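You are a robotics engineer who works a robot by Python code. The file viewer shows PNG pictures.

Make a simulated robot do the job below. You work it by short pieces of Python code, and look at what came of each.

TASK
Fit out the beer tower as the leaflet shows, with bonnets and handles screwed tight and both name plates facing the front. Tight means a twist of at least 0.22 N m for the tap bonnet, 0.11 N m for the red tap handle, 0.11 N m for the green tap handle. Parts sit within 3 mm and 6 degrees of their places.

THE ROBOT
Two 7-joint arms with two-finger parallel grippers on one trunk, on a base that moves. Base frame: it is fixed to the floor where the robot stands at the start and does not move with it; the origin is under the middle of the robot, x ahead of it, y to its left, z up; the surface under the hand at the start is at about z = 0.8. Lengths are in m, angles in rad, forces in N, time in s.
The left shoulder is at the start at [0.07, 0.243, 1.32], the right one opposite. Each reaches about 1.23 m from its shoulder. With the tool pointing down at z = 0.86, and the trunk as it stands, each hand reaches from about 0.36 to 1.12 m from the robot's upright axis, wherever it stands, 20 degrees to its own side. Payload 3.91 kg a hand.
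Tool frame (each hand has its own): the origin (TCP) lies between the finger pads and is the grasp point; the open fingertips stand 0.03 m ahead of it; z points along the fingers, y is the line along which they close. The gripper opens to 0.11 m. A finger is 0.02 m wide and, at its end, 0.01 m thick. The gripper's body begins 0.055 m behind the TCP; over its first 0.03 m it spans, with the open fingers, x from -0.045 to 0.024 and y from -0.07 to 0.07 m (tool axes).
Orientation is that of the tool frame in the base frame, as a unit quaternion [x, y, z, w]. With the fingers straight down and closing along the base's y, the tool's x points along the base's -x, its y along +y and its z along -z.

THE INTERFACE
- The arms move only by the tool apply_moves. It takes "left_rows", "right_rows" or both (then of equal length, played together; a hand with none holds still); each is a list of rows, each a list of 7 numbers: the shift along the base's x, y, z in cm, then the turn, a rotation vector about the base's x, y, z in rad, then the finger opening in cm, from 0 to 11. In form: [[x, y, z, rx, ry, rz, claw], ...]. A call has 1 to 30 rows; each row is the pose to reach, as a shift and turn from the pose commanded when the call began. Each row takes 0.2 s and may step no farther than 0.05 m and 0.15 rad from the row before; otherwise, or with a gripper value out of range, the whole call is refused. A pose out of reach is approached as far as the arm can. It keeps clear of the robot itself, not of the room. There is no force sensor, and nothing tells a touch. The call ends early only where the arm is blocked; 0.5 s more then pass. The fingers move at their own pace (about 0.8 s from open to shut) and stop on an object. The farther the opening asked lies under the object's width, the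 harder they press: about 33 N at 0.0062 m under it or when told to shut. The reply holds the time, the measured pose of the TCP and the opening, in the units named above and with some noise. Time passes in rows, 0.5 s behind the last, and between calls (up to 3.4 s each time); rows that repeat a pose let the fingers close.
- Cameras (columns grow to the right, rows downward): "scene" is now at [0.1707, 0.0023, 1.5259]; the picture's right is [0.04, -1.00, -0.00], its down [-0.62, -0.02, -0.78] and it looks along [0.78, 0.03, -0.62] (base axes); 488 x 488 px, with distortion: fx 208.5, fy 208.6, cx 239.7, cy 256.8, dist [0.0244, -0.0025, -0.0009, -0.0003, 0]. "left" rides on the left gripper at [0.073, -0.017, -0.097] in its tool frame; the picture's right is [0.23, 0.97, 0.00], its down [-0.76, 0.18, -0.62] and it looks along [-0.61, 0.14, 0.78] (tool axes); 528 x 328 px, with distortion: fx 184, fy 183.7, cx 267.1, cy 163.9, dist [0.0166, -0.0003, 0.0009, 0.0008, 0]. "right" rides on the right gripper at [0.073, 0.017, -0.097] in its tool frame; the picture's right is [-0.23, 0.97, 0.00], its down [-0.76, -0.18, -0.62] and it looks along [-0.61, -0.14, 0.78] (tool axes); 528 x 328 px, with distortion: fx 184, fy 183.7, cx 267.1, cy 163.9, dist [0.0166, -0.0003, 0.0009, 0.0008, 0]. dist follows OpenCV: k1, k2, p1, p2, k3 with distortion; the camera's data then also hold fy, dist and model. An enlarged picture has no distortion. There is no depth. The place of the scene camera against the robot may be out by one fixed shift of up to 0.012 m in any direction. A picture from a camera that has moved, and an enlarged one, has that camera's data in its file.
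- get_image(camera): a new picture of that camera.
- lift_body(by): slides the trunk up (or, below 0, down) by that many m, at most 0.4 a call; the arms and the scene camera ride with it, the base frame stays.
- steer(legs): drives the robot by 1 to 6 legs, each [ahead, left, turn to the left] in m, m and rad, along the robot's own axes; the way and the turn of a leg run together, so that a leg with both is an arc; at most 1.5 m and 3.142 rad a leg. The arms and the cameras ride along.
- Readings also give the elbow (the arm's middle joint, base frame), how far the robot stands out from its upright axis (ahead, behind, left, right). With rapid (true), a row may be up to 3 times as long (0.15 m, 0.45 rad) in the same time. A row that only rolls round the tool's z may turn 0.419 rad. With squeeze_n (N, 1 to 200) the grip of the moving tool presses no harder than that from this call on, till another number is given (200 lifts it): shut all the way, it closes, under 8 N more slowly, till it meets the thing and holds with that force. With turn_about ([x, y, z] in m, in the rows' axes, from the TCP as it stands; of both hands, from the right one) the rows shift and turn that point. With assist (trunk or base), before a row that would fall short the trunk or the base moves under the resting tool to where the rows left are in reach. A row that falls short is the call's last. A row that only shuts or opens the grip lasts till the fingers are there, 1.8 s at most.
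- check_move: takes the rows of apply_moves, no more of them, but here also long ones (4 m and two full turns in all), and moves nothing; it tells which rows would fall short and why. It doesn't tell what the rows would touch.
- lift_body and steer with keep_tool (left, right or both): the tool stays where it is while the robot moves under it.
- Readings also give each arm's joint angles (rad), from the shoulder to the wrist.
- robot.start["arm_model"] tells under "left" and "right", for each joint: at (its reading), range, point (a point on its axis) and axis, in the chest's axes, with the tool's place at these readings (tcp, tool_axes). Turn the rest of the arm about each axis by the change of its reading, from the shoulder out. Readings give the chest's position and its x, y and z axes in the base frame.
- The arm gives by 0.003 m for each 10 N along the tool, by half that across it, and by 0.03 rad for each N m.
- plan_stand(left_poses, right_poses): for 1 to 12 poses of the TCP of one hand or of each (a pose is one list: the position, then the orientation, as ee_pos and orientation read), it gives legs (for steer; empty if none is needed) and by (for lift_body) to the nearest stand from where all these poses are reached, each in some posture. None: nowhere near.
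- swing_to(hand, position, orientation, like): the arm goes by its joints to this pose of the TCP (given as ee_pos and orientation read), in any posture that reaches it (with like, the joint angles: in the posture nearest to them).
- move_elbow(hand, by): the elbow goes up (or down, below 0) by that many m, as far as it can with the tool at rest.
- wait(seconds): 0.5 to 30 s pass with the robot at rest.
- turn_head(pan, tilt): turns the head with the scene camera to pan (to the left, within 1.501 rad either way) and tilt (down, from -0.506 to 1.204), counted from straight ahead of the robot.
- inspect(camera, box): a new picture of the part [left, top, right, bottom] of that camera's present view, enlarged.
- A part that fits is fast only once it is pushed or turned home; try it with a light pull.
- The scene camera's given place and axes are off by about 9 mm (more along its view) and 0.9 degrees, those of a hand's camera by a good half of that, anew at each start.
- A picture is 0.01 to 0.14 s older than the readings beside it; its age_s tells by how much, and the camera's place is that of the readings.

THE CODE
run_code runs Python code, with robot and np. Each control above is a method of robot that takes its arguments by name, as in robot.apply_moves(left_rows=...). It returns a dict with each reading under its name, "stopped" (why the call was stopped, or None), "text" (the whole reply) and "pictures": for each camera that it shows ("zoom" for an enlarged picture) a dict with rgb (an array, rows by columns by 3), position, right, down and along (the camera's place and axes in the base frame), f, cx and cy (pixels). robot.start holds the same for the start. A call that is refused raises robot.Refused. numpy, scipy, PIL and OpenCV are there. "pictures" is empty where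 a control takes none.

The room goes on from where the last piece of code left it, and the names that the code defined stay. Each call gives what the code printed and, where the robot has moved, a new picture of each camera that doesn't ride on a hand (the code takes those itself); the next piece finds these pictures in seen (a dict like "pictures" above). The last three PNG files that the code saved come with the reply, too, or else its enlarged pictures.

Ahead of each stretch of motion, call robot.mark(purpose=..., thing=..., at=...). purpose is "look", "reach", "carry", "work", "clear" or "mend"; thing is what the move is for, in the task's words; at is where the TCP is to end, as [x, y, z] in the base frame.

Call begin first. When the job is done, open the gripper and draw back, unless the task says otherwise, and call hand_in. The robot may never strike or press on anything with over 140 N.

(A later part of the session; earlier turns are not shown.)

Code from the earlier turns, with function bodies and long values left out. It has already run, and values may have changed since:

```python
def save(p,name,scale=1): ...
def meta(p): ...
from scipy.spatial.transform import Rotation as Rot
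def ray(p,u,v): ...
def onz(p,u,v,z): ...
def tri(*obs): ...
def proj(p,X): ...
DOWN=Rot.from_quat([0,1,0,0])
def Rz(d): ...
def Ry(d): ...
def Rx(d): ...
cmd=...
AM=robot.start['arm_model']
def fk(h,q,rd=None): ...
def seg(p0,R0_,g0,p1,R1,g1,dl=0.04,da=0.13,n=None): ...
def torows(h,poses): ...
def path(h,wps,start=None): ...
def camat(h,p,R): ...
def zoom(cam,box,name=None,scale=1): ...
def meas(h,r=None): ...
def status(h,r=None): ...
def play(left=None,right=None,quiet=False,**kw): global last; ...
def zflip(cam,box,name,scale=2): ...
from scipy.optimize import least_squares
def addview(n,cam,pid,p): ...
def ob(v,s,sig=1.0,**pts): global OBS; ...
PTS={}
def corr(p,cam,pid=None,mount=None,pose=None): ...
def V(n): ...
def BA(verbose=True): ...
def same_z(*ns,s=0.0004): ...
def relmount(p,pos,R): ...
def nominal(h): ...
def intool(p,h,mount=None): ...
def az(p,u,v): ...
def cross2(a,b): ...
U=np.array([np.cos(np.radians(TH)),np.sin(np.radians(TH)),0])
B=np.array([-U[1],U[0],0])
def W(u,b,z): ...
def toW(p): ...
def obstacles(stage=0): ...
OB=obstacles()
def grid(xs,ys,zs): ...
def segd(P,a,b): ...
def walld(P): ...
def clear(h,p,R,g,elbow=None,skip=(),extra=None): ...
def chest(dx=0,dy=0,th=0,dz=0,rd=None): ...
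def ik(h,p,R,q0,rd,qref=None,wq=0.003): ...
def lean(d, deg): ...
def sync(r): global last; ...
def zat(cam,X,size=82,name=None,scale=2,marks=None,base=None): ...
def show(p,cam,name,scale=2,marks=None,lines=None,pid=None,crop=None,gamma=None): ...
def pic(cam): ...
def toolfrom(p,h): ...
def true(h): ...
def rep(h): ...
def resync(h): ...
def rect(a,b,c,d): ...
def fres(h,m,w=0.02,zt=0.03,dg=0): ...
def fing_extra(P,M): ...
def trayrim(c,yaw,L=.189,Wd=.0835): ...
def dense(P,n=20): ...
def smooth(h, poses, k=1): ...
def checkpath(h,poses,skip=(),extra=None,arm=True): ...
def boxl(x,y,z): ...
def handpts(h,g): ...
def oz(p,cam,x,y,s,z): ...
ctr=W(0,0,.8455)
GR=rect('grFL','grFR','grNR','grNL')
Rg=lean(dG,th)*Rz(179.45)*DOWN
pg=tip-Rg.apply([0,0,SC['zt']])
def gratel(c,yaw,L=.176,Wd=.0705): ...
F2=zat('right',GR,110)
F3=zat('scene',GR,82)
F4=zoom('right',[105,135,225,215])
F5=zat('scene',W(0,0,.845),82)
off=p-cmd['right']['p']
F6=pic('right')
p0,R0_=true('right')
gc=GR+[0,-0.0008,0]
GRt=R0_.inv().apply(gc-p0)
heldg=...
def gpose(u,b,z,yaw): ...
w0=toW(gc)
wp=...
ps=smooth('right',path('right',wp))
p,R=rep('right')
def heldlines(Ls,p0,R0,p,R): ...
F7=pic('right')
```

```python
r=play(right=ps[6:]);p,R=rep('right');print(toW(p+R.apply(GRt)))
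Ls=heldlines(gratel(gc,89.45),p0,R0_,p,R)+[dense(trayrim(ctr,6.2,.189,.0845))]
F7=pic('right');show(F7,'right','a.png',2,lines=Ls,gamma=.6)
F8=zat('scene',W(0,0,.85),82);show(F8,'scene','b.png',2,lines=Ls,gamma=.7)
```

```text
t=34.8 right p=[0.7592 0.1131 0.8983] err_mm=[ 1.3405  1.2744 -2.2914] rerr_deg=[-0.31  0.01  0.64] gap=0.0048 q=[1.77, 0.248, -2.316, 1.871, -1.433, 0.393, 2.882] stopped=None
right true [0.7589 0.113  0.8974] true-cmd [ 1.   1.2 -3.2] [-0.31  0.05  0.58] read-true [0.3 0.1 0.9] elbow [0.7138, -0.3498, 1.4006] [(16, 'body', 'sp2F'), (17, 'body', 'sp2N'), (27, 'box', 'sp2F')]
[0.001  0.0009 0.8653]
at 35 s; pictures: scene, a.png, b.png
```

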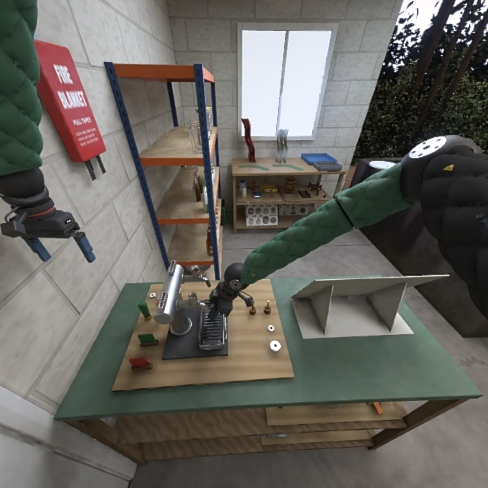

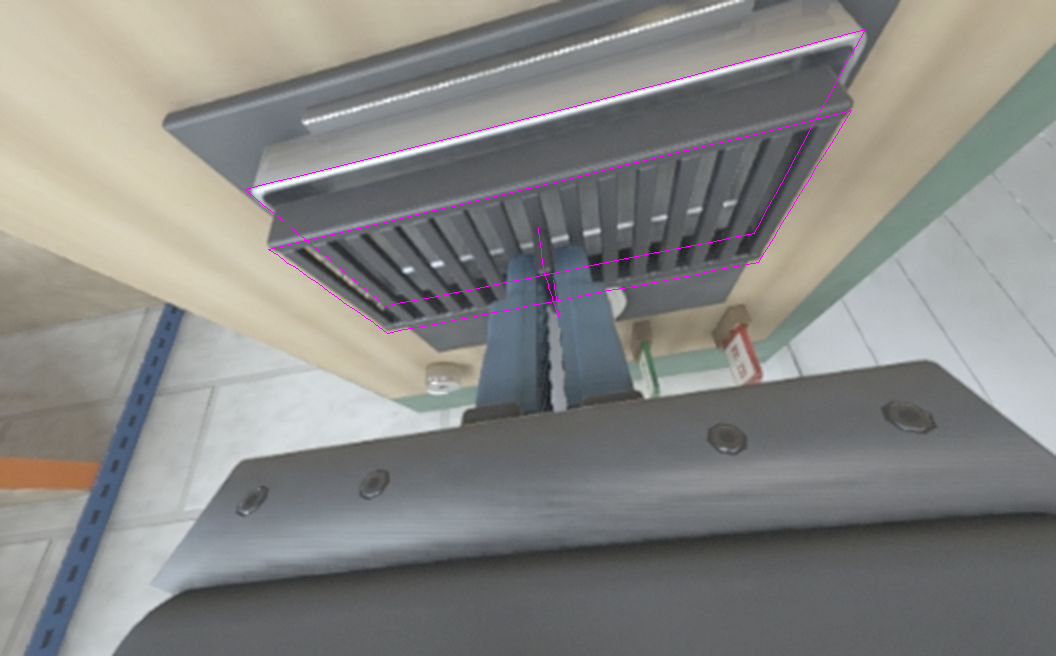

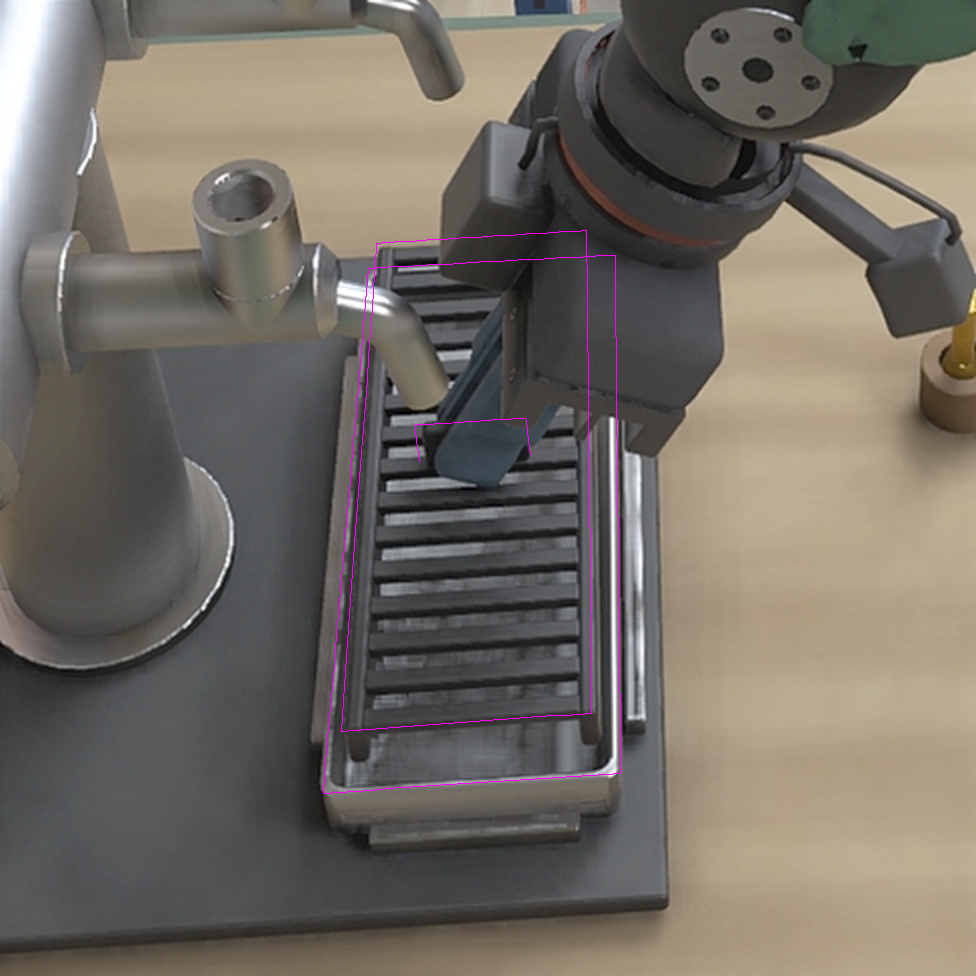

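```python
resync('right');pa=cmd['right']['p'].copy()
Rn=gpose(0,0,.8425,6.2)['R']
pe=pa-0.001*U-0.0003*B+[0,0,-0.0235]
r=play(right=path('right',[dict(p=pe+[0,0,.012],R=Rn,n=2),dict(p=pe,n=3)]));p,R=rep('right');print(toW(p+R.apply(GRt)))
r=play(right=path('right',[dict(g=2.2,n=1)]));p,R=rep('right')
Ls=gratel(W(0,0,.8425),6.2)+[dense(trayrim(ctr,6.2,.189,.0845))]
F7=pic('right');show(F7,'right','a.png',2,lines=Ls,gamma=.6)
F8=zat('scene',W(0,0,.85),82);show(F8,'scene','b.png',2,lines=Ls,gamma=.7)
```

```text
t=36.7 right p=[0.7578 0.111  0.8769] err_mm=[-0.0893 -1.6269  2.9897] rerr_deg=[ 0.29 -0.13 -0.4 ] gap=0.0048 q=[1.763, 0.229, -2.347, 1.864, -1.466, 0.347, 2.927] stopped=None
right true [0.7566 0.1123 0.8761] true-cmd [-1.3 -0.4  2.2] [ 0.35  0.05 -0.33] read-true [ 1.2 -1.3  0.8] elbow [0.7177, -0.3387, 1.3947] [(25, 'body', 'sp2N'), (26, 'body', 'sp2F'), (28, 'box', 'sp2N')]
[-0.0011  0.0008  0.8441]
t=37.5 right p=[0.7576 0.1113 0.8765] err_mm=[-0.2893 -1.3269  2.5897] rerr_deg=[ 0.28  0.03 -0.36] gap=0.0221 q=[1.761, 0.229, -2.346, 1.862, -1.461, 0.349, 2.922] stopped=None
right true [0.7564 0.1125 0.8757] true-cmd [-1.5 -0.1  1.8] [ 0.31  0.17 -0.3 ] read-true [ 1.2 -1.2  0.8] elbow [0.7184, -0.339, 1.3942] [(25, 'body', 'sp2N'), (26, 'body', 'sp2F'), (28, 'box', 'sp2N')]
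at 38 s; pictures: scene, a.png, b.png
```

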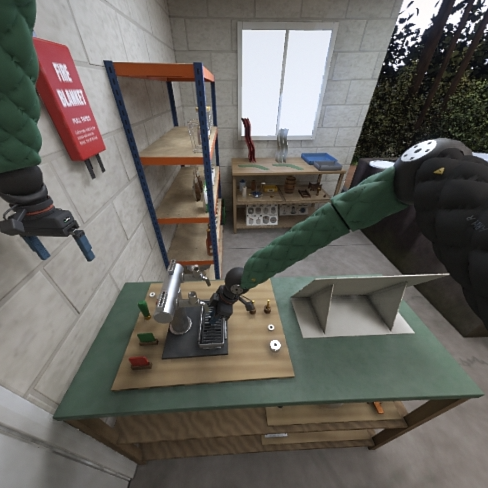

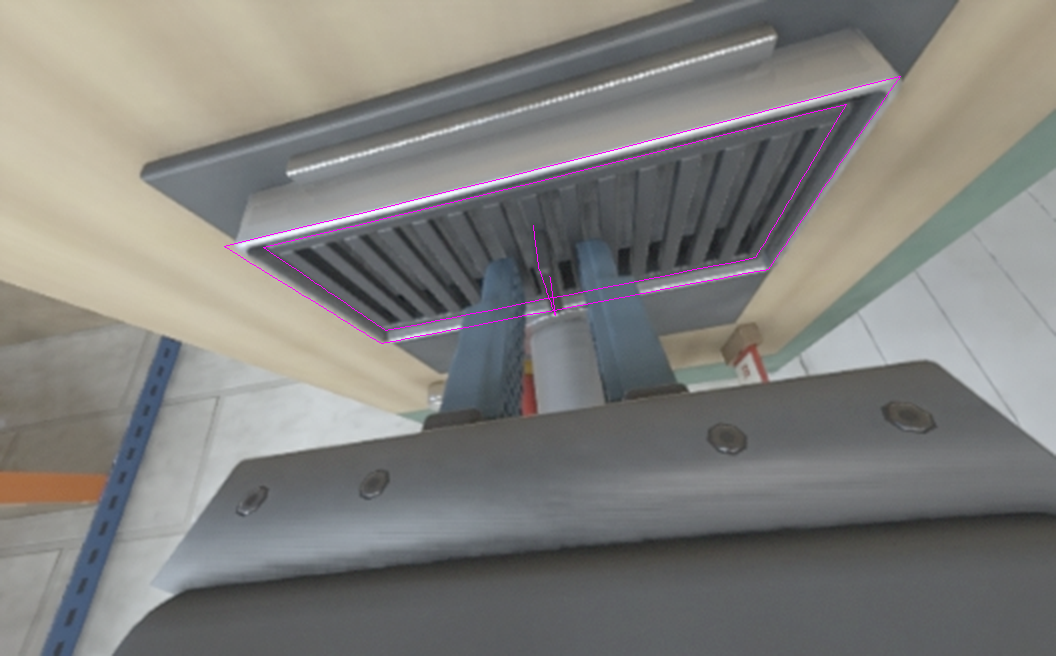

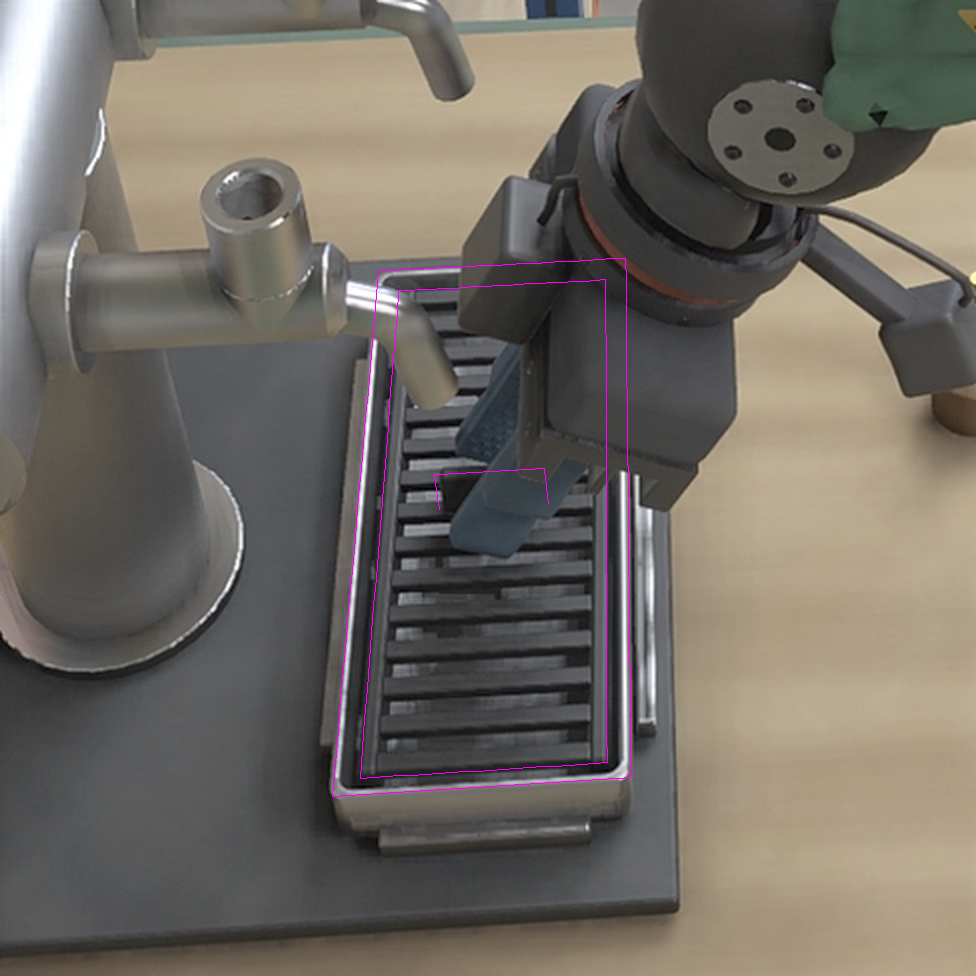

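```python
BA(verbose=['w2','b2','hr','hg','prL','prR','pgL','pgR','tapF','tapN'])
P1=zat('scene',[.635,.335,.85],82);show(P1,'scene','a.png',2,marks=['prL','prR','pgL','pgR'],gamma=.7)
resync('left')
prc=(PTS['prL']+PTS['prR'])/2;pgc=(PTS['pgL']+PTS['pgR'])/2
slotN=np.mean([PTS['sN_'+k] for k in('fl','fr','nl','nr')],0);slotF=np.mean([PTS['sF_'+k] for k in('fl','fr','nl','nr')],0)
print(toW(prc),toW(pgc),toW(slotN),toW(slotF))
Ra=Rz(-83.8)*DOWN;Rb=Rz(-173.8)*DOWN
wp=[dict(p=pgc+[0,0.01,.15],R=Ra,g=2.5),dict(p=pgc+[0,0,.012]),dict(p=pgc+[0,0,.26]),dict(p=slotF+[0,0,.08],R=Rb)]
ps=path('left',wp,);checkpath('left',ps)
ps=path('left',[dict(w,dl=.1,da=.3) for w in wp]);print(len(ps),robot.check_move(left_rows=torows('left',ps))['text'])
```

```text
rms 0.4523596022024973 bad [('ZR2', 'grNR', [2.3, 2.5])]
scene [ 1.1 -0.9 11.4] [-0.15 -0.14 -0.13] sd [1.7 1.9 1.7] [0.1  0.11 0.08]
left [-2.  -1.1  7.3] [-0.37  0.22  0.02] sd [0.4 1.2 1.5] [0.12 0.14 0.08]
right [-5.7  2.2  5.4] [ 0.52 -0.06 -0.1 ] sd [0.2 1.2 1.5] [0.08 0.08 0.06]
l0 [-0.5  0.6 -0.1] [0.   0.02 0.02]
l1 [0.6 0.3 0.4] [ 0.02 -0.04  0.01]
r0 [0.6 0.4 0.2] [-0.01  0.01 -0.02]
r1 [-0.4 -0.1  0. ] [-0.01 -0.02 -0.01]
r2 [-0.7 -0.  -0.1] [0.   0.01 0.04]
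r3 [ 0.8 -0.6 -0.3] [-0.02  0.    0.02]
r4 [-0.5 -0.5 -0. ] [-0.    0.    0.02]
s0 [ 0.3 -0.  -0. ] [0.01 0.   0.01]
s1 [-0.3  0.1 -0.1] [-0.   -0.01 -0.  ]
s2 [-0. -0. -0.] [-0.02 -0.01  0.01]
s3 [-0.  -0.1  0.2] [-0.    0.   -0.01]
s4 [ 0.1  0.  -0.1] [ 0.01  0.01 -0.  ]
b2 [0.8716 0.3587 0.8327] [0.9 0.8 1.8]
hg [0.7801 0.3834 0.9066] [0.8 0.7 2. ]
hr [0.7875 0.3182 0.9043] [1.1 1.1 2.7]
pgL [0.6717 0.3619 0.8777] [1.4 1.1 2.8]
pgR [0.6775 0.3132 0.8762] [1.3 1.  2.7]
prL [0.5934 0.3537 0.8761] [1.  1.  2.4]
prR [0.5982 0.305  0.8764] [1.  1.  2.3]
tapF [0.8073 0.1692 1.054 ] [0.6 0.6 1.8]
tapN [0.6982 0.1574 1.0539] [0.8 0.7 1.9]
w2 [0.8926 0.4073 0.8203] [0.9 0.9 1.7]
[-0.1379  0.2221  0.8762] [-0.0587  0.2218  0.877 ] [-0.0719  0.1198  1.0622] [0.0715 0.1198 1.0621]
rows 36 clear [(7, 'tip', 'pg', 15), (23, 'box', 'bar', 16), (23, 'finger', 'pg', 15), (32, 'flange', 'bar', 16), (43, 'box', 'col', 17), (47, 'tip', 'slotF', 32)] q_end [ 2.19 -0.38  2.55  1.55 -2.59 -1.2  -2.98] elbow [0.63 0.06 1.58]
16 left hand would fall short: row 3, 4, 5, 6, 7, 8, 9, 10, 11, 12, 13, 14, 15, 16 (row 3: the arm would meet the robot's body; short by 0.013 m and 0.087 rad; another posture of the arm reaches the last pose; with assist the robot looks for a place from which the rows are in reach)
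at 38 s; pictures: scene, a.png
```

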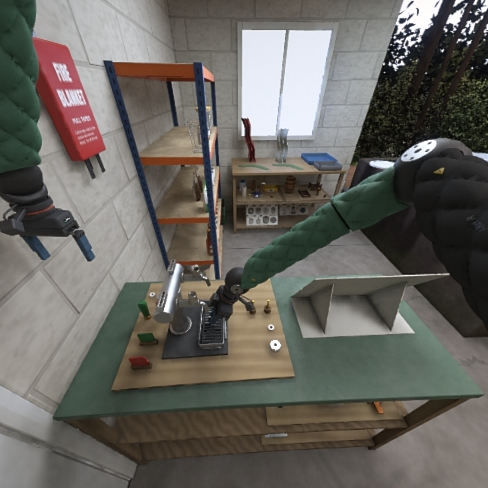

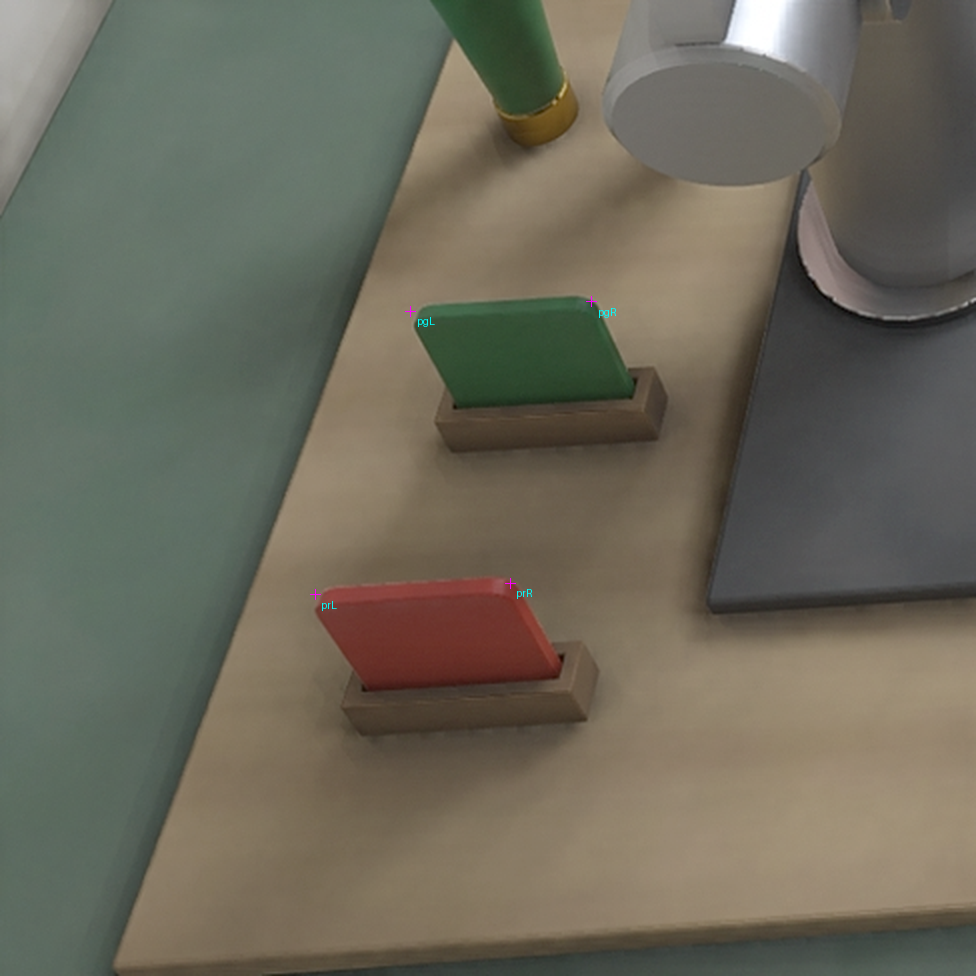

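```python
def ike(h,p,R,q0,ey,rd=None):
    rd=rd or chest();lo,hi=np.array(AM[h]['range']).T
    def f(q):
        t,Rt,J=fk(h,q,rd);return np.r_[t-p,0.3*Rot.from_matrix(Rt@R.as_matrix().T).as_rotvec(),0.05*(J[3][1]-ey)]
    s=least_squares(f,np.clip(q0,lo+.031,hi-.031),bounds=(lo+.03,hi-.03))
    return s.x,np.linalg.norm(s.fun[:6]),fk(h,s.x,rd)[2][3]
for n,p,R in[('pre',pgc+[0,0.0,.2],Ra),('pick g',pgc+[0,0,.012],Ra),('pick r',prc+[0,0,.012],Ra),('slotF',slotF+[0,0,.08],Rb),('slotN',slotN+[0,0,.08],Rb),('w2',PTS['w2']+[0,0,.022],Ra)]:
    for ey in(.2,.28,.35,.42):
        q,e,el=ike('left',p,R,np.array([2.1,.2,2.4,2,-2.3,-.8,-1.5]),ey);print(n,ey,q.round(2),round(e,4),el.round(2),walld(el[None]).round(3))
```

```text
pre 0.2 [ 2.34 -0.37  2.54  2.3  -1.84 -0.77 -2.91] 0.043 [0.59 0.07 1.64] [0.501]
pre 0.28 [ 2.34 -0.37  2.54  2.3  -1.84 -0.77 -2.91] 0.043 [0.59 0.07 1.64] [0.501]
pre 0.35 [ 2.34 -0.37  2.54  2.3  -1.84 -0.77 -2.91] 0.043 [0.59 0.07 1.64] [0.501]
pre 0.42 [ 2.34 -0.37  2.54  2.3  -1.84 -0.77 -2.91] 0.043 [0.59 0.07 1.64] [0.501]
pick g 0.2 [ 1.94 -0.37  2.54  2.13 -1.56 -0.77 -2.97] 0.0511 [0.69 0.07 1.47] [0.512]
pick g 0.28 [ 1.94 -0.37  2.54  2.13 -1.56 -0.77 -2.97] 0.0511 [0.69 0.07 1.47] [0.512]
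pick g 0.35 [ 1.94 -0.37  2.54  2.13 -1.56 -0.77 -2.97] 0.0511 [0.69 0.07 1.47] [0.512]
pick g 0.42 [ 1.94 -0.37  2.54  2.13 -1.56 -0.77 -2.97] 0.0511 [0.69 0.07 1.47] [0.512]
pick r 0.2 [ 1.94 -0.37  2.54  2.23 -1.58 -0.78 -2.97] 0.0807 [0.69 0.07 1.47] [0.512]
pick r 0.28 [ 1.94 -0.37  2.54  2.23 -1.58 -0.78 -2.97] 0.0807 [0.69 0.07 1.47] [0.512]
pick r 0.35 [ 1.94 -0.37  2.54  2.23 -1.58 -0.78 -2.97] 0.0807 [0.69 0.07 1.47] [0.512]
pick r 0.42 [ 1.94 -0.37  2.54  2.23 -1.58 -0.78 -2.97] 0.0807 [0.69 0.07 1.47] [0.512]
slotF 0.2 [ 2.17 -0.37  2.54  1.52 -2.59 -1.22 -2.97] 0.2502 [0.64 0.07 1.57] [0.506]
slotF 0.28 [ 2.17 -0.37  2.54  1.52 -2.59 -1.22 -2.97] 0.2502 [0.64 0.07 1.57] [0.506]
slotF 0.35 [ 2.17 -0.37  2.54  1.52 -2.59 -1.22 -2.97] 0.2502 [0.64 0.07 1.57] [0.506]
slotF 0.42 [ 2.17 -0.37  2.54  1.52 -2.59 -1.22 -2.97] 0.2502 [0.64 0.07 1.57] [0.506]
slotN 0.2 [ 2.34 -0.37  2.54  1.9  -2.67 -1.08 -2.97] 0.3177 [0.59 0.07 1.64] [0.5]
slotN 0.28 [ 2.34 -0.37  2.54  1.9  -2.67 -1.08 -2.97] 0.3177 [0.59 0.07 1.64] [0.5]
slotN 0.35 [ 2.34 -0.37  2.54  1.9  -2.67 -1.08 -2.97] 0.3177 [0.59 0.07 1.64] [0.5]
slotN 0.42 [ 2.34 -0.37  2.54  1.9  -2.67 -1.08 -2.97] 0.3177 [0.59 0.07 1.64] [0.5]
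w2 0.2 [ 1.82 -0.25  2.54  1.64 -1.87 -0.68 -2.58] 0.0002 [0.72 0.13 1.41] [0.451]
w2 0.28 [ 1.82 -0.25  2.54  1.64 -1.88 -0.68 -2.58] 0.0004 [0.72 0.13 1.41] [0.45]
w2 0.35 [ 1.82 -0.25  2.54  1.64 -1.88 -0.68 -2.58] 0.0006 [0.72 0.13 1.41] [0.45]
w2 0.42 [ 1.82 -0.25  2.54  1.64 -1.88 -0.68 -2.58] 0.0008 [0.72 0.13 1.41] [0.45]
at 38 s; pictures: none, as the robot has not moved
```

```python
def ik3(h,p,R,q0,q3,rd):
    lo,hi=np.array(AM[h]['range']).T
    def f(q):
        t,Rt,J=fk(h,q,rd);return np.r_[t-p,0.3*Rot.from_matrix(Rt@R.as_matrix().T).as_rotvec(),0.02*(q[2]-q3)]
    s=least_squares(f,np.clip(q0,lo+.031,hi-.031),bounds=(lo+.03,hi-.03))
    return s.x,np.linalg.norm(s.fun[:6]),fk(h,s.x,rd)[2][3]
tapN=PTS['tapN'];tapF=PTS['tapF']
OB2=dict(OB)
for s,n in((-1,'N'),(1,'F')):
    OB2['plate'+n]=(W(s*.05,.1198,1.103),W(s*.093,.1198,1.103),.005);OB2['lever'+n]=(W(s*.055,.04,1.05),W(s*.055,.04,1.10),.005)
OB1=OB;OB=OB2
LT=[('pick g',pgc+[0,0,.012],Ra),('pick r',prc+[0,0,.012],Ra),('slotF',slotF+[0,0,.08],Rb),('slotN',slotN+[0,0,.08],Rb),('w2',PTS['w2']+[0,0,.022],Ra),('b2',PTS['b2']+[0,0,.012],Ra),('hr',PTS['hr']+[0,0,.005],lean(B,15)*Ra),('hg',PTS['hg']+[0,0,.005],Ra),('tapF',tapF+[0,0,.025],Rb),('tapN hi',tapN+[0,0,.14],Rb)]
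RT=[('lev1',PTS['lev1']+[0,0,.01],Rz(-173.8)*DOWN),('w1',PTS['w1']+[0,0,.022],Rz(-173.8)*DOWN),('b1',PTS['b1']+[0,0,.012],Rz(-173.8)*DOWN),('tapF',tapF+[0,0,.08],Rz(-173.8)*DOWN),('tapN',tapN+[0,0,.025],Rz(-173.8)*DOWN)]
for st in[(0.02,-.28,0,0),(0.03,-.28,0,.1)]:
    print(st);rd=chest(*st)
    for n,p,R in LT:
        q,e,el=ik3('left',p,R,np.array([2.1,.2,2.4,2,.8,.8,0]),2.48,rd);print('  L',n,q.round(2),round(e,4),(el-[0,st[1],0]).round(2),[c for c in clear('left',p,R,3,el)])
    for n,p,R in RT:
        q,e,el=ik3('right',p,R,np.array([1.7,.3,-2.2,1.8,-1.5,.8,1]),-2.3,rd);print('  R',n,q.round(2),round(e,4),(el-[0,st[1],0]).round(2),[c for c in clear('right',p,R,3,el)])
OB=OB1
```

```text
(0.02, -0.28, 0, 0)
  L pick g [ 2.01  0.18  2.48  1.98  1.41  0.52 -0.17] 0.0 [0.71 0.36 1.51] [(5, 'forearm', 'plateN'), (9, 'tip', 'pg'), (25, 'finger', 'pg')]
  L pick r [ 2.06  0.26  2.48  2.12  1.62  0.46 -0.49] 0.0 [0.69 0.41 1.53] [(9, 'tip', 'pr'), (18, 'forearm', 'plateN'), (25, 'finger', 'pr')]
  L slotF [ 2.37 -0.08  2.48  1.91  0.76  0.76 -0.96] 0.0 [0.62 0.22 1.68] [(14, 'tip', 'plateF'), (46, 'finger', 'plateF'), (50, 'tip', 'slotF')]
  L slotN [ 2.54 -0.03  2.48  2.23  0.76  0.57 -1.12] 0.0 [0.55 0.25 1.74] [(14, 'tip', 'plateN'), (46, 'finger', 'plateN'), (50, 'tip', 'slotN')]
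  L w2 [1.78 0.2  2.48 1.37 1.01 0.73 0.47] 0.0 [0.74 0.37 1.39] [(-5, 'forearm', 'plateF'), (22, 'forearm', 'slotF'), (27, 'forearm', 'bar')]
  L b2 [1.81 0.12 2.48 1.51 1.11 0.7  0.39] 0.0 [0.75 0.33 1.41] [(-35, 'forearm', 'plateF'), (-10, 'forearm', 'slotF'), (-2, 'forearm', 'bar')]
  L hr [1.98 0.16 2.48 1.75 1.18 0.86 0.16] 0.0 [0.72 0.35 1.49] [(-1, 'tip', 'hr'), (16, 'finger', 'hr'), (18, 'box', 'bar')]
  L hg [2.   0.2  2.48 1.74 1.05 0.6  0.24] 0.0 [0.71 0.37 1.5 ] [(1, 'tip', 'hg'), (17, 'finger', 'hg'), (39, 'forearm', 'plateF')]
  L tapF [ 2.25 -0.26  2.48  2.01  1.07  0.76 -1.1 ] 0.0 [0.65 0.13 1.62] [(4, 'tip', 'tapF'), (13, 'tip', 'leverF'), (13, 'finger', 'leverF')]
  L tapN hi [ 2.55 -0.28  2.48  2.24  0.87  0.75 -1.08] 0.0 [0.54 0.12 1.73] [(63, 'tip', 'leverN'), (78, 'tip', 'plateN'), (101, 'finger', 'leverN')]
  R lev1 [ 1.78 -0.17 -2.3   1.49 -1.22  0.85  1.34] 0.0 [ 0.74 -0.12  1.4 ] [(5, 'tip', 'lev1'), (18, 'finger', 'lev1'), (25, 'tip', 'lev2')]
  R w1 [ 1.73 -0.05 -2.3   1.72 -1.5   0.82  1.58] 0.0 [ 0.76 -0.19  1.37] [(-26, 'forearm', 'leaf'), (43, 'cam', 'lev2'), (49, 'body', 'lev2')]
  R b1 [ 1.75 -0.06 -2.3   1.87 -1.62  0.81  1.78] 0.0 [ 0.75 -0.18  1.38] [(9, 'forearm', 'leaf'), (76, 'cam', 'lev2'), (80, 'body', 'board')]
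  R tapF [ 1.94 -0.37 -1.99  1.18 -1.01  1.22  1.27] 0.0008 [ 0.68 -0.01  1.47] [(14, 'tip', 'leverF'), (43, 'finger', 'leverF'), (47, 'tip', 'tapF')]
  R tapN [ 1.97 -0.37 -2.01  1.44 -1.07  1.08  1.49] 0.0005 [ 0.68 -0.01  1.49] [(4, 'tip', 'tapN'), (13, 'tip', 'leverN'), (13, 'finger', 'leverN')]
(0.03, -0.28, 0, 0.1)
  L pick g [ 1.77  0.14  2.48  1.9   1.68  0.62 -0.31] 0.0 [0.76 0.34 1.49] [(-2, 'forearm', 'plateN'), (9, 'tip', 'pg'), (25, 'finger', 'pg')]
  L pick r [ 1.77  0.18  2.48  2.03  1.87  0.64 -0.58] 0.0 [0.75 0.36 1.48] [(3, 'forearm', 'plateN'), (9, 'tip', 'pr'), (25, 'finger', 'pr')]
  L slotF [ 2.21 -0.08  2.48  1.93  1.    0.68 -1.15] 0.0 [0.68 0.23 1.71] [(14, 'tip', 'plateF'), (46, 'finger', 'plateF'), (50, 'tip', 'slotF')]
  L slotN [ 2.32 -0.03  2.48  2.23  1.18  0.52 -1.49] 0.0 [0.65 0.25 1.76] [(14, 'tip', 'plateN'), (46, 'finger', 'plateN'), (50, 'tip', 'slotN')]
  L w2 [1.6  0.2  2.48 1.27 1.16 0.72 0.41] 0.0 [0.76 0.37 1.4 ] [(-3, 'forearm', 'plateF'), (24, 'forearm', 'slotF'), (29, 'forearm', 'bar')]
  L b2 [1.63 0.12 2.48 1.41 1.27 0.69 0.33] 0.0 [0.77 0.33 1.41] [(-33, 'forearm', 'plateF'), (-9, 'forearm', 'slotF'), (0, 'forearm', 'bar')]
  L hr [1.78 0.15 2.48 1.67 1.38 0.89 0.06] 0.0 [0.76 0.35 1.49] [(-1, 'tip', 'hr'), (16, 'finger', 'hr'), (18, 'forearm', 'plateF')]
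  L hg [1.8  0.18 2.48 1.66 1.31 0.62 0.08] 0.0 [0.75 0.36 1.5 ] [(1, 'tip', 'hg'), (17, 'finger', 'hg'), (36, 'forearm', 'plateF')]
  L tapF [ 2.07 -0.26  2.48  1.99  1.31  0.72 -1.27] 0.0 [0.71 0.13 1.64] [(4, 'tip', 'tapF'), (13, 'tip', 'leverF'), (13, 'finger', 'leverF')]
  L tapN hi [ 2.36 -0.28  2.48  2.27  1.18  0.68 -1.34] 0.0 [0.62 0.12 1.76] [(63, 'tip', 'leverN'), (78, 'tip', 'plateN'), (101, 'finger', 'leverN')]
  R lev1 [ 1.6  -0.17 -2.3   1.41 -1.39  0.85  1.39] 0.0 [ 0.76 -0.12  1.4 ] [(5, 'tip', 'lev1'), (18, 'finger', 'lev1'), (25, 'tip', 'lev2')]
  R w1 [ 1.53 -0.05 -2.3   1.62 -1.66  0.85  1.61] 0.0 [ 0.77 -0.19  1.37] [(-27, 'forearm', 'leaf'), (43, 'cam', 'lev2'), (49, 'body', 'lev2')]
  R b1 [ 1.53 -0.04 -2.3   1.77 -1.8   0.87  1.8 ] 0.0 [ 0.77 -0.19  1.36] [(4, 'forearm', 'leaf'), (76, 'cam', 'lev2'), (80, 'body', 'board')]
  R tapF [ 1.77 -0.37 -1.99  1.19 -1.19  1.19  1.34] 0.0008 [ 0.72 -0.01  1.49] [(14, 'tip', 'leverF'), (43, 'finger', 'leverF'), (47, 'tip', 'tapF')]
  R tapN [ 1.76 -0.37 -2.01  1.43 -1.3   1.1   1.58] 0.0005 [ 0.72 -0.01  1.49] [(4, 'tip', 'tapN'), (13, 'tip', 'leverN'), (13, 'finger', 'leverN')]
at 38 s; pictures: none, as the robot has not moved
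```

```python
OB=OB2
for st in[(0.0,-.08,0,0),(0.0,-.14,0,0)]:
    print(st);rd=chest(*st)
    for n,p,R in LT:
        q,e,el=ik3('left',p,R,np.array([2.1,.8,-2.3,2,-1,.8,0]),-2.4,rd);print('  L',n,q.round(2),round(e,4),el.round(2),walld(el[None]).round(3),[c for c in clear('left',p,R,3,el) if c[1]=='forearm'])
    for n,p,R in RT:
        q,e,el=ik3('right',p,R,np.array([1.7,.3,-2.2,1.8,-1.5,.8,1]),-2.35,rd);print('  R',n,q.round(2),round(e,4),el.round(2),[c for c in clear('right',p,R,3,el) if c[1]=='forearm'])
OB=OB1
```

```text
(0.0, -0.08, 0, 0)
  L pick g [ 1.84  1.24 -2.4   2.16 -1.84  1.05  2.64] 0.0 [0.4  0.67 1.34] [-0.117] [(-187, 'forearm', 'wall')]
  L pick r [ 1.81  1.37 -2.4   2.32 -1.97  1.11  2.7 ] 0.0 [0.34 0.69 1.31] [-0.144] [(-214, 'forearm', 'wall')]
  L slotF [ 2.26  0.93 -2.4   2.01 -1.3   1.2   0.97] 0.0 [0.48 0.58 1.51] [-0.023] [(-93, 'forearm', 'wall')]
  L slotN [ 2.34  1.11 -2.4   2.34 -1.42  1.27  1.18] 0.0 [0.41 0.64 1.47] [-0.085] [(-155, 'forearm', 'wall')]
  L w2 [ 1.75  0.93 -2.4   1.58 -1.45  0.89  2.24] 0.0 [0.54 0.58 1.34] [-0.017] [(-87, 'forearm', 'wall')]
  L b2 [ 1.76  0.92 -2.4   1.68 -1.51  0.89  2.37] 0.0 [0.55 0.58 1.35] [-0.011] [(-81, 'forearm', 'wall')]
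  L hr [ 1.88  1.11 -2.4   1.93 -1.42  0.82  2.32] 0.0 [0.46 0.64 1.36] [-0.081] [(-151, 'forearm', 'wall')]
  L hg [ 1.9   1.15 -2.4   1.93 -1.64  1.03  2.43] 0.0 [0.44 0.65 1.36] [-0.091] [(-161, 'forearm', 'wall')]
  L tapF [ 2.15  0.78 -2.4   2.04 -1.35  1.06  1.14] 0.0 [0.55 0.53 1.51] [0.04] [(-30, 'forearm', 'wall')]
  L tapN hi [ 2.42  0.87 -2.4   2.28 -1.24  1.17  1.23] 0.0 [0.46 0.56 1.57] [-0.003] [(-73, 'forearm', 'wall')]
  R lev1 [ 1.81  0.17 -2.35  1.74 -1.4   0.82  1.3 ] 0.0 [ 0.73 -0.39  1.41] []
  R w1 [ 1.74  0.32 -2.35  1.92 -1.68  0.83  1.48] 0.0 [ 0.72 -0.46  1.37] [(-24, 'forearm', 'leaf')]
  R b1 [ 1.73  0.34 -2.35  2.08 -1.83  0.87  1.66] 0.0 [ 0.72 -0.48  1.36] [(13, 'forearm', 'leaf')]
  R tapF [ 2.27 -0.21 -2.35  1.59 -0.64  0.86  1.03] 0.0 [ 0.62 -0.18  1.63] []
  R tapN [ 2.33 -0.26 -2.35  1.84 -0.69  0.66  1.21] 0.0 [ 0.59 -0.16  1.65] []
(0.0, -0.14, 0, 0)
  L pick g [ 1.86  1.35 -2.4   2.11 -1.82  1.08  2.48] 0.0 [0.35 0.63 1.32] [-0.08] [(-150, 'forearm', 'wall')]
  L pick r [ 1.84  1.49 -2.4   2.26 -1.94  1.14  2.52] 0.0 [0.27 0.64 1.3 ] [-0.104] [(-174, 'forearm', 'wall')]
  L slotF [ 2.26  1.04 -2.4   1.98 -1.34  1.26  0.88] 0.0 [0.45 0.56 1.48] [-0.001] [(-71, 'forearm', 'wall')]
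  L slotN [ 2.36  1.26 -2.4   2.31 -1.45  1.37  1.05] 0.0 [0.35 0.61 1.43] [-0.064] [(-134, 'forearm', 'wall')]
  L w2 [ 1.75  0.99 -2.4   1.52 -1.41  0.9   2.12] 0.0 [0.52 0.54 1.34] [0.022] [(-48, 'forearm', 'wall')]
  L b2 [ 1.76  0.98 -2.4   1.63 -1.48  0.9   2.25] 0.0 [0.52 0.54 1.34] [0.024] [(-46, 'forearm', 'wall')]
  L hr [ 1.89  1.19 -2.4   1.88 -1.37  0.86  2.19] 0.0 [0.42 0.6  1.35] [-0.044] [(-114, 'forearm', 'wall')]
  L hg [ 1.91  1.22 -2.4   1.87 -1.62  1.05  2.3 ] 0.0 [0.41 0.6  1.35] [-0.052] [(-122, 'forearm', 'wall')]
  L tapF [ 2.16  0.9  -2.4   2.03 -1.39  1.12  1.05] 0.0 [0.51 0.51 1.48] [0.05] [(-20, 'forearm', 'wall')]
  L tapN hi [ 2.42  1.02 -2.4   2.27 -1.29  1.27  1.14] 0.0 [0.42 0.55 1.52] [0.001] [(-69, 'forearm', 'wall')]
  R lev1 [ 1.82  0.05 -2.35  1.67 -1.32  0.8   1.31] 0.0 [ 0.73 -0.38  1.42] []
  R w1 [ 1.75  0.19 -2.35  1.87 -1.61  0.81  1.51] 0.0 [ 0.73 -0.46  1.38] [(-23, 'forearm', 'leaf')]
  R b1 [ 1.74  0.2  -2.35  2.02 -1.76  0.83  1.71] 0.0 [ 0.73 -0.47  1.38] [(12, 'forearm', 'leaf')]
  R tapF [ 2.26 -0.31 -2.35  1.48 -0.56  0.9   1.01] 0.0 [ 0.61 -0.19  1.61] []
  R tapN [ 2.34 -0.37 -2.35  1.72 -0.56  0.68  1.15] 0.0 [ 0.57 -0.16  1.64] []
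at 38 s; pictures: none, as the robot has not moved
```

```python
def clear(h,p,R,g,elbow=None,skip=(),extra=None,n=3):
    res=[]
    L=[(R.apply(P)+p,r,k) for P,r,k in handpts(h,g)+(extra or [])]
    if elbow is not None:
        w=p+R.apply([0,0,-.19])
        L.append((w+np.linspace(.1,.35,8)[:,None]*(elbow-w),.043,'forearm'));L.append((w+np.linspace(.35,.9,12)[:,None]*(elbow-w),.05,'forearm'));L.append((elbow[None],.07,'elbow'))
    for P,r,nm in L:
        for k,(a,b,rr) in OB.items():
            if k in skip: continue
            res.append((float(segd(P,a,b).min()-r-rr),nm,k))
        res.append((float(walld(P).min()-r),nm,'wall'))
        if nm not in('tip','finger','held'): res.append((float(P[:,2].min()-r-.82),nm,'board'))
    res.sort();return [(round(a*1000),b,c) for a,b,c in res[:n]]
OB=dict(OB2)
for k in('pr','pg','lev1','lev2'): OB.pop(k)
import itertools
def stand(dx,dy,th,dz):
    rd=chest(dx,dy,th,dz);return rd
for st in[(0,0,0,0),(0,0,0,.15),(.04,0,0,.15),(.04,.06,0,.1),(.04,0,15,.1),(.04,0.05,15,.15)]:
    rd=stand(*st);print(st)
    for nm,p in(('b2',PTS['b2']+[0,0,.012]),('w2',PTS['w2']+[0,0,.022])):
        best=[]
        for d,a in[(U,0),(B,15),(-U,15),(U,15),(B-U,20)]:
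            R=(lean(d,a) if a else Rz(0))*Rz(-83.8)*DOWN
            q,e,el=ik3('right',p,R,np.array([1.7,-.1,-2.2,1.2,-1.5,.8,0]),-2.5,rd)
            best.append((np.round(d[:2],1).tolist(),a,round(e,3),q[1:4].round(2).tolist(),clear('right',p,R,4,el)[0]))
        print(' ',nm,*best,sep='\n     ')
OB=OB1
```

```text
(0, 0, 0, 0)
 
     b2
     ([1.0, 0.1], 0, np.float64(0.0), [-0.37, -2.34, 1.03], (-39, 'forearm', 'plateF'))
     ([-0.1, 1.0], 15, np.float64(0.002), [-0.37, -2.09, 0.9], (-44, 'forearm', 'plateF'))
     ([-1.0, -0.1], 15, np.float64(0.0), [-0.37, -2.36, 1.18], (-35, 'forearm', 'plateF'))
     ([1.0, 0.1], 15, np.float64(0.001), [-0.37, -2.25, 0.83], (-33, 'forearm', 'plateF'))
     ([-1.1, 0.9], 20, np.float64(0.001), [-0.37, -2.19, 1.05], (-35, 'forearm', 'plateF'))
 
     w2
     ([1.0, 0.1], 0, np.float64(0.003), [-0.37, -2.01, 0.81], (-44, 'forearm', 'plateF'))
     ([-0.1, 1.0], 15, np.float64(0.026), [-0.37, -1.67, 0.78], (-37, 'forearm', 'slotF'))
     ([-1.0, -0.1], 15, np.float64(0.001), [-0.37, -2.16, 0.98], (-46, 'forearm', 'plateF'))
     ([1.0, 0.1], 15, np.float64(0.018), [-0.37, -1.76, 0.66], (-38, 'forearm', 'slotF'))
     ([-1.1, 0.9], 20, np.float64(0.008), [-0.37, -1.79, 0.86], (-28, 'forearm', 'slotF'))
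(0, 0, 0, 0.15)
 
     b2
     ([1.0, 0.1], 0, np.float64(0.001), [-0.37, -2.22, 0.75], (-42, 'forearm', 'plateF'))
     ([-0.1, 1.0], 15, np.float64(0.016), [-0.37, -1.78, 0.66], (-37, 'forearm', 'plateF'))
     ([-1.0, -0.1], 15, np.float64(0.0), [-0.37, -2.33, 0.93], (-33, 'forearm', 'plateF'))
     ([1.0, 0.1], 15, np.float64(0.013), [-0.37, -1.9, 0.56], (-38, 'forearm', 'plateF'))
     ([-1.1, 0.9], 20, np.float64(0.003), [-0.37, -2.02, 0.78], (-21, 'forearm', 'plateF'))
 
     w2
     ([1.0, 0.1], 0, np.float64(0.025), [-0.37, -1.73, 0.62], (-44, 'forearm', 'plateF'))
     ([-0.1, 1.0], 15, np.float64(0.057), [-0.37, -1.64, 0.67], (-29, 'forearm', 'plateF'))
     ([-1.0, -0.1], 15, np.float64(0.007), [-0.37, -1.9, 0.71], (-31, 'forearm', 'plateF'))
     ([1.0, 0.1], 15, np.float64(0.052), [-0.37, -1.68, 0.56], (-48, 'forearm', 'plateF'))
     ([-1.1, 0.9], 20, np.float64(0.035), [-0.37, -1.66, 0.71], (-24, 'forearm', 'leverN'))
(0.04, 0, 0, 0.15)
 
     b2
     ([1.0, 0.1], 0, np.float64(0.001), [-0.37, -2.3, 0.9], (-35, 'forearm', 'plateF'))
     ([-0.1, 1.0], 15, np.float64(0.005), [-0.37, -1.93, 0.76], (-43, 'forearm', 'plateF'))
     ([-1.0, -0.1], 15, np.float64(0.0), [-0.37, -2.36, 1.05], (-34, 'forearm', 'plateF'))
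     ([1.0, 0.1], 15, np.float64(0.003), [-0.37, -2.12, 0.68], (-32, 'forearm', 'plateF'))
     ([-1.1, 0.9], 20, np.float64(0.001), [-0.37, -2.13, 0.91], (-36, 'forearm', 'plateF'))
 
     w2
     ([1.0, 0.1], 0, np.float64(0.01), [-0.37, -1.83, 0.69], (-45, 'forearm', 'plateF'))
     ([-0.1, 1.0], 15, np.float64(0.041), [-0.37, -1.65, 0.72], (-44, 'forearm', 'plateF'))
     ([-1.0, -0.1], 15, np.float64(0.002), [-0.37, -2.06, 0.83], (-45, 'forearm', 'plateF'))
     ([1.0, 0.1], 15, np.float64(0.034), [-0.37, -1.7, 0.61], (-46, 'forearm', 'plateF'))
     ([-1.1, 0.9], 20, np.float64(0.021), [-0.37, -1.69, 0.77], (-19, 'forearm', 'plateF'))
(0.04, 0.06, 0, 0.1)
 
     b2
     ([1.0, 0.1], 0, np.float64(0.0), [-0.36, -2.5, 1.16], (-16, 'forearm', 'plateF'))
     ([-0.1, 1.0], 15, np.float64(0.0), [-0.37, -2.38, 1.04], (-11, 'forearm', 'plateF'))
     ([-1.0, -0.1], 15, np.float64(0.0), [-0.36, -2.5, 1.28], (-18, 'forearm', 'plateF'))
     ([1.0, 0.1], 15, np.float64(0.0), [-0.37, -2.5, 0.99], (-11, 'forearm', 'plateF'))
     ([-1.1, 0.9], 20, np.float64(0.0), [-0.37, -2.4, 1.17], (-10, 'forearm', 'plateF'))
 
     w2
     ([1.0, 0.1], 0, np.float64(0.0), [-0.37, -2.36, 0.96], (-13, 'forearm', 'plateF'))
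     ([-0.1, 1.0], 15, np.float64(0.002), [-0.37, -2.08, 0.82], (-22, 'forearm', 'plateF'))
     ([-1.0, -0.1], 15, np.float64(0.0), [-0.37, -2.4, 1.11], (-10, 'forearm', 'plateF'))
     ([1.0, 0.1], 15, np.float64(0.001), [-0.37, -2.24, 0.75], (-25, 'forearm', 'plateF'))
     ([-1.1, 0.9], 20, np.float64(0.001), [-0.37, -2.22, 0.98], (-12, 'forearm', 'plateF'))
(0.04, 0, 15, 0.1)
 
     b2
     ([1.0, 0.1], 0, np.float64(0.0), [-0.16, -2.5, 1.22], (-13, 'forearm', 'plateF'))
     ([-0.1, 1.0], 15, np.float64(0.0), [-0.24, -2.5, 1.1], (2, 'forearm', 'plateF'))
     ([-1.0, -0.1], 15, np.float64(0.0), [-0.17, -2.5, 1.33], (-19, 'forearm', 'plateF'))
     ([1.0, 0.1], 15, np.float64(0.0), [-0.16, -2.5, 1.07], (3, 'forearm', 'plateF'))
     ([-1.1, 0.9], 20, np.float64(0.0), [-0.24, -2.5, 1.22], (-2, 'body', 'hg'))
 
     w2
     ([1.0, 0.1], 0, np.float64(0.0), [-0.23, -2.5, 1.04], (3, 'forearm', 'plateF'))
     ([-0.1, 1.0], 15, np.float64(0.0), [-0.31, -2.5, 0.88], (20, 'forearm', 'plateF'))
     ([-1.0, -0.1], 15, np.float64(0.0), [-0.23, -2.5, 1.17], (2, 'forearm', 'plateF'))
     ([1.0, 0.1], 15, np.float64(0.0), [-0.25, -2.5, 0.85], (4, 'forearm', 'plateF'))
     ([-1.1, 0.9], 20, np.float64(0.0), [-0.31, -2.5, 1.03], (22, 'forearm', 'plateF'))
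(0.04, 0.05, 15, 0.15)
 
     b2
     ([1.0, 0.1], 0, np.float64(0.0), [-0.09, -2.5, 1.26], (-7, 'forearm', 'plateF'))
     ([-0.1, 1.0], 15, np.float64(0.0), [-0.17, -2.5, 1.14], (11, 'forearm', 'plateF'))
     ([-1.0, -0.1], 15, np.float64(0.0), [-0.09, -2.5, 1.36], (-15, 'forearm', 'plateF'))
     ([1.0, 0.1], 15, np.float64(0.0), [-0.1, -2.5, 1.11], (11, 'forearm', 'plateF'))
     ([-1.1, 0.9], 20, np.float64(0.0), [-0.16, -2.5, 1.26], (-2, 'body', 'hg'))
 
     w2
     ([1.0, 0.1], 0, np.float64(0.0), [-0.16, -2.5, 1.08], (13, 'forearm', 'plateF'))
     ([-0.1, 1.0], 15, np.float64(0.0), [-0.24, -2.5, 0.94], (32, 'forearm', 'plateF'))
     ([-1.0, -0.1], 15, np.float64(0.0), [-0.16, -2.5, 1.2], (9, 'forearm', 'plateF'))
     ([1.0, 0.1], 15, np.float64(0.0), [-0.18, -2.5, 0.91], (18, 'forearm', 'plateF'))
     ([-1.1, 0.9], 20, np.float64(0.0), [-0.24, -2.5, 1.08], (23, 'body', 'hg'))
at 38 s; pictures: none, as the robot has not moved
```

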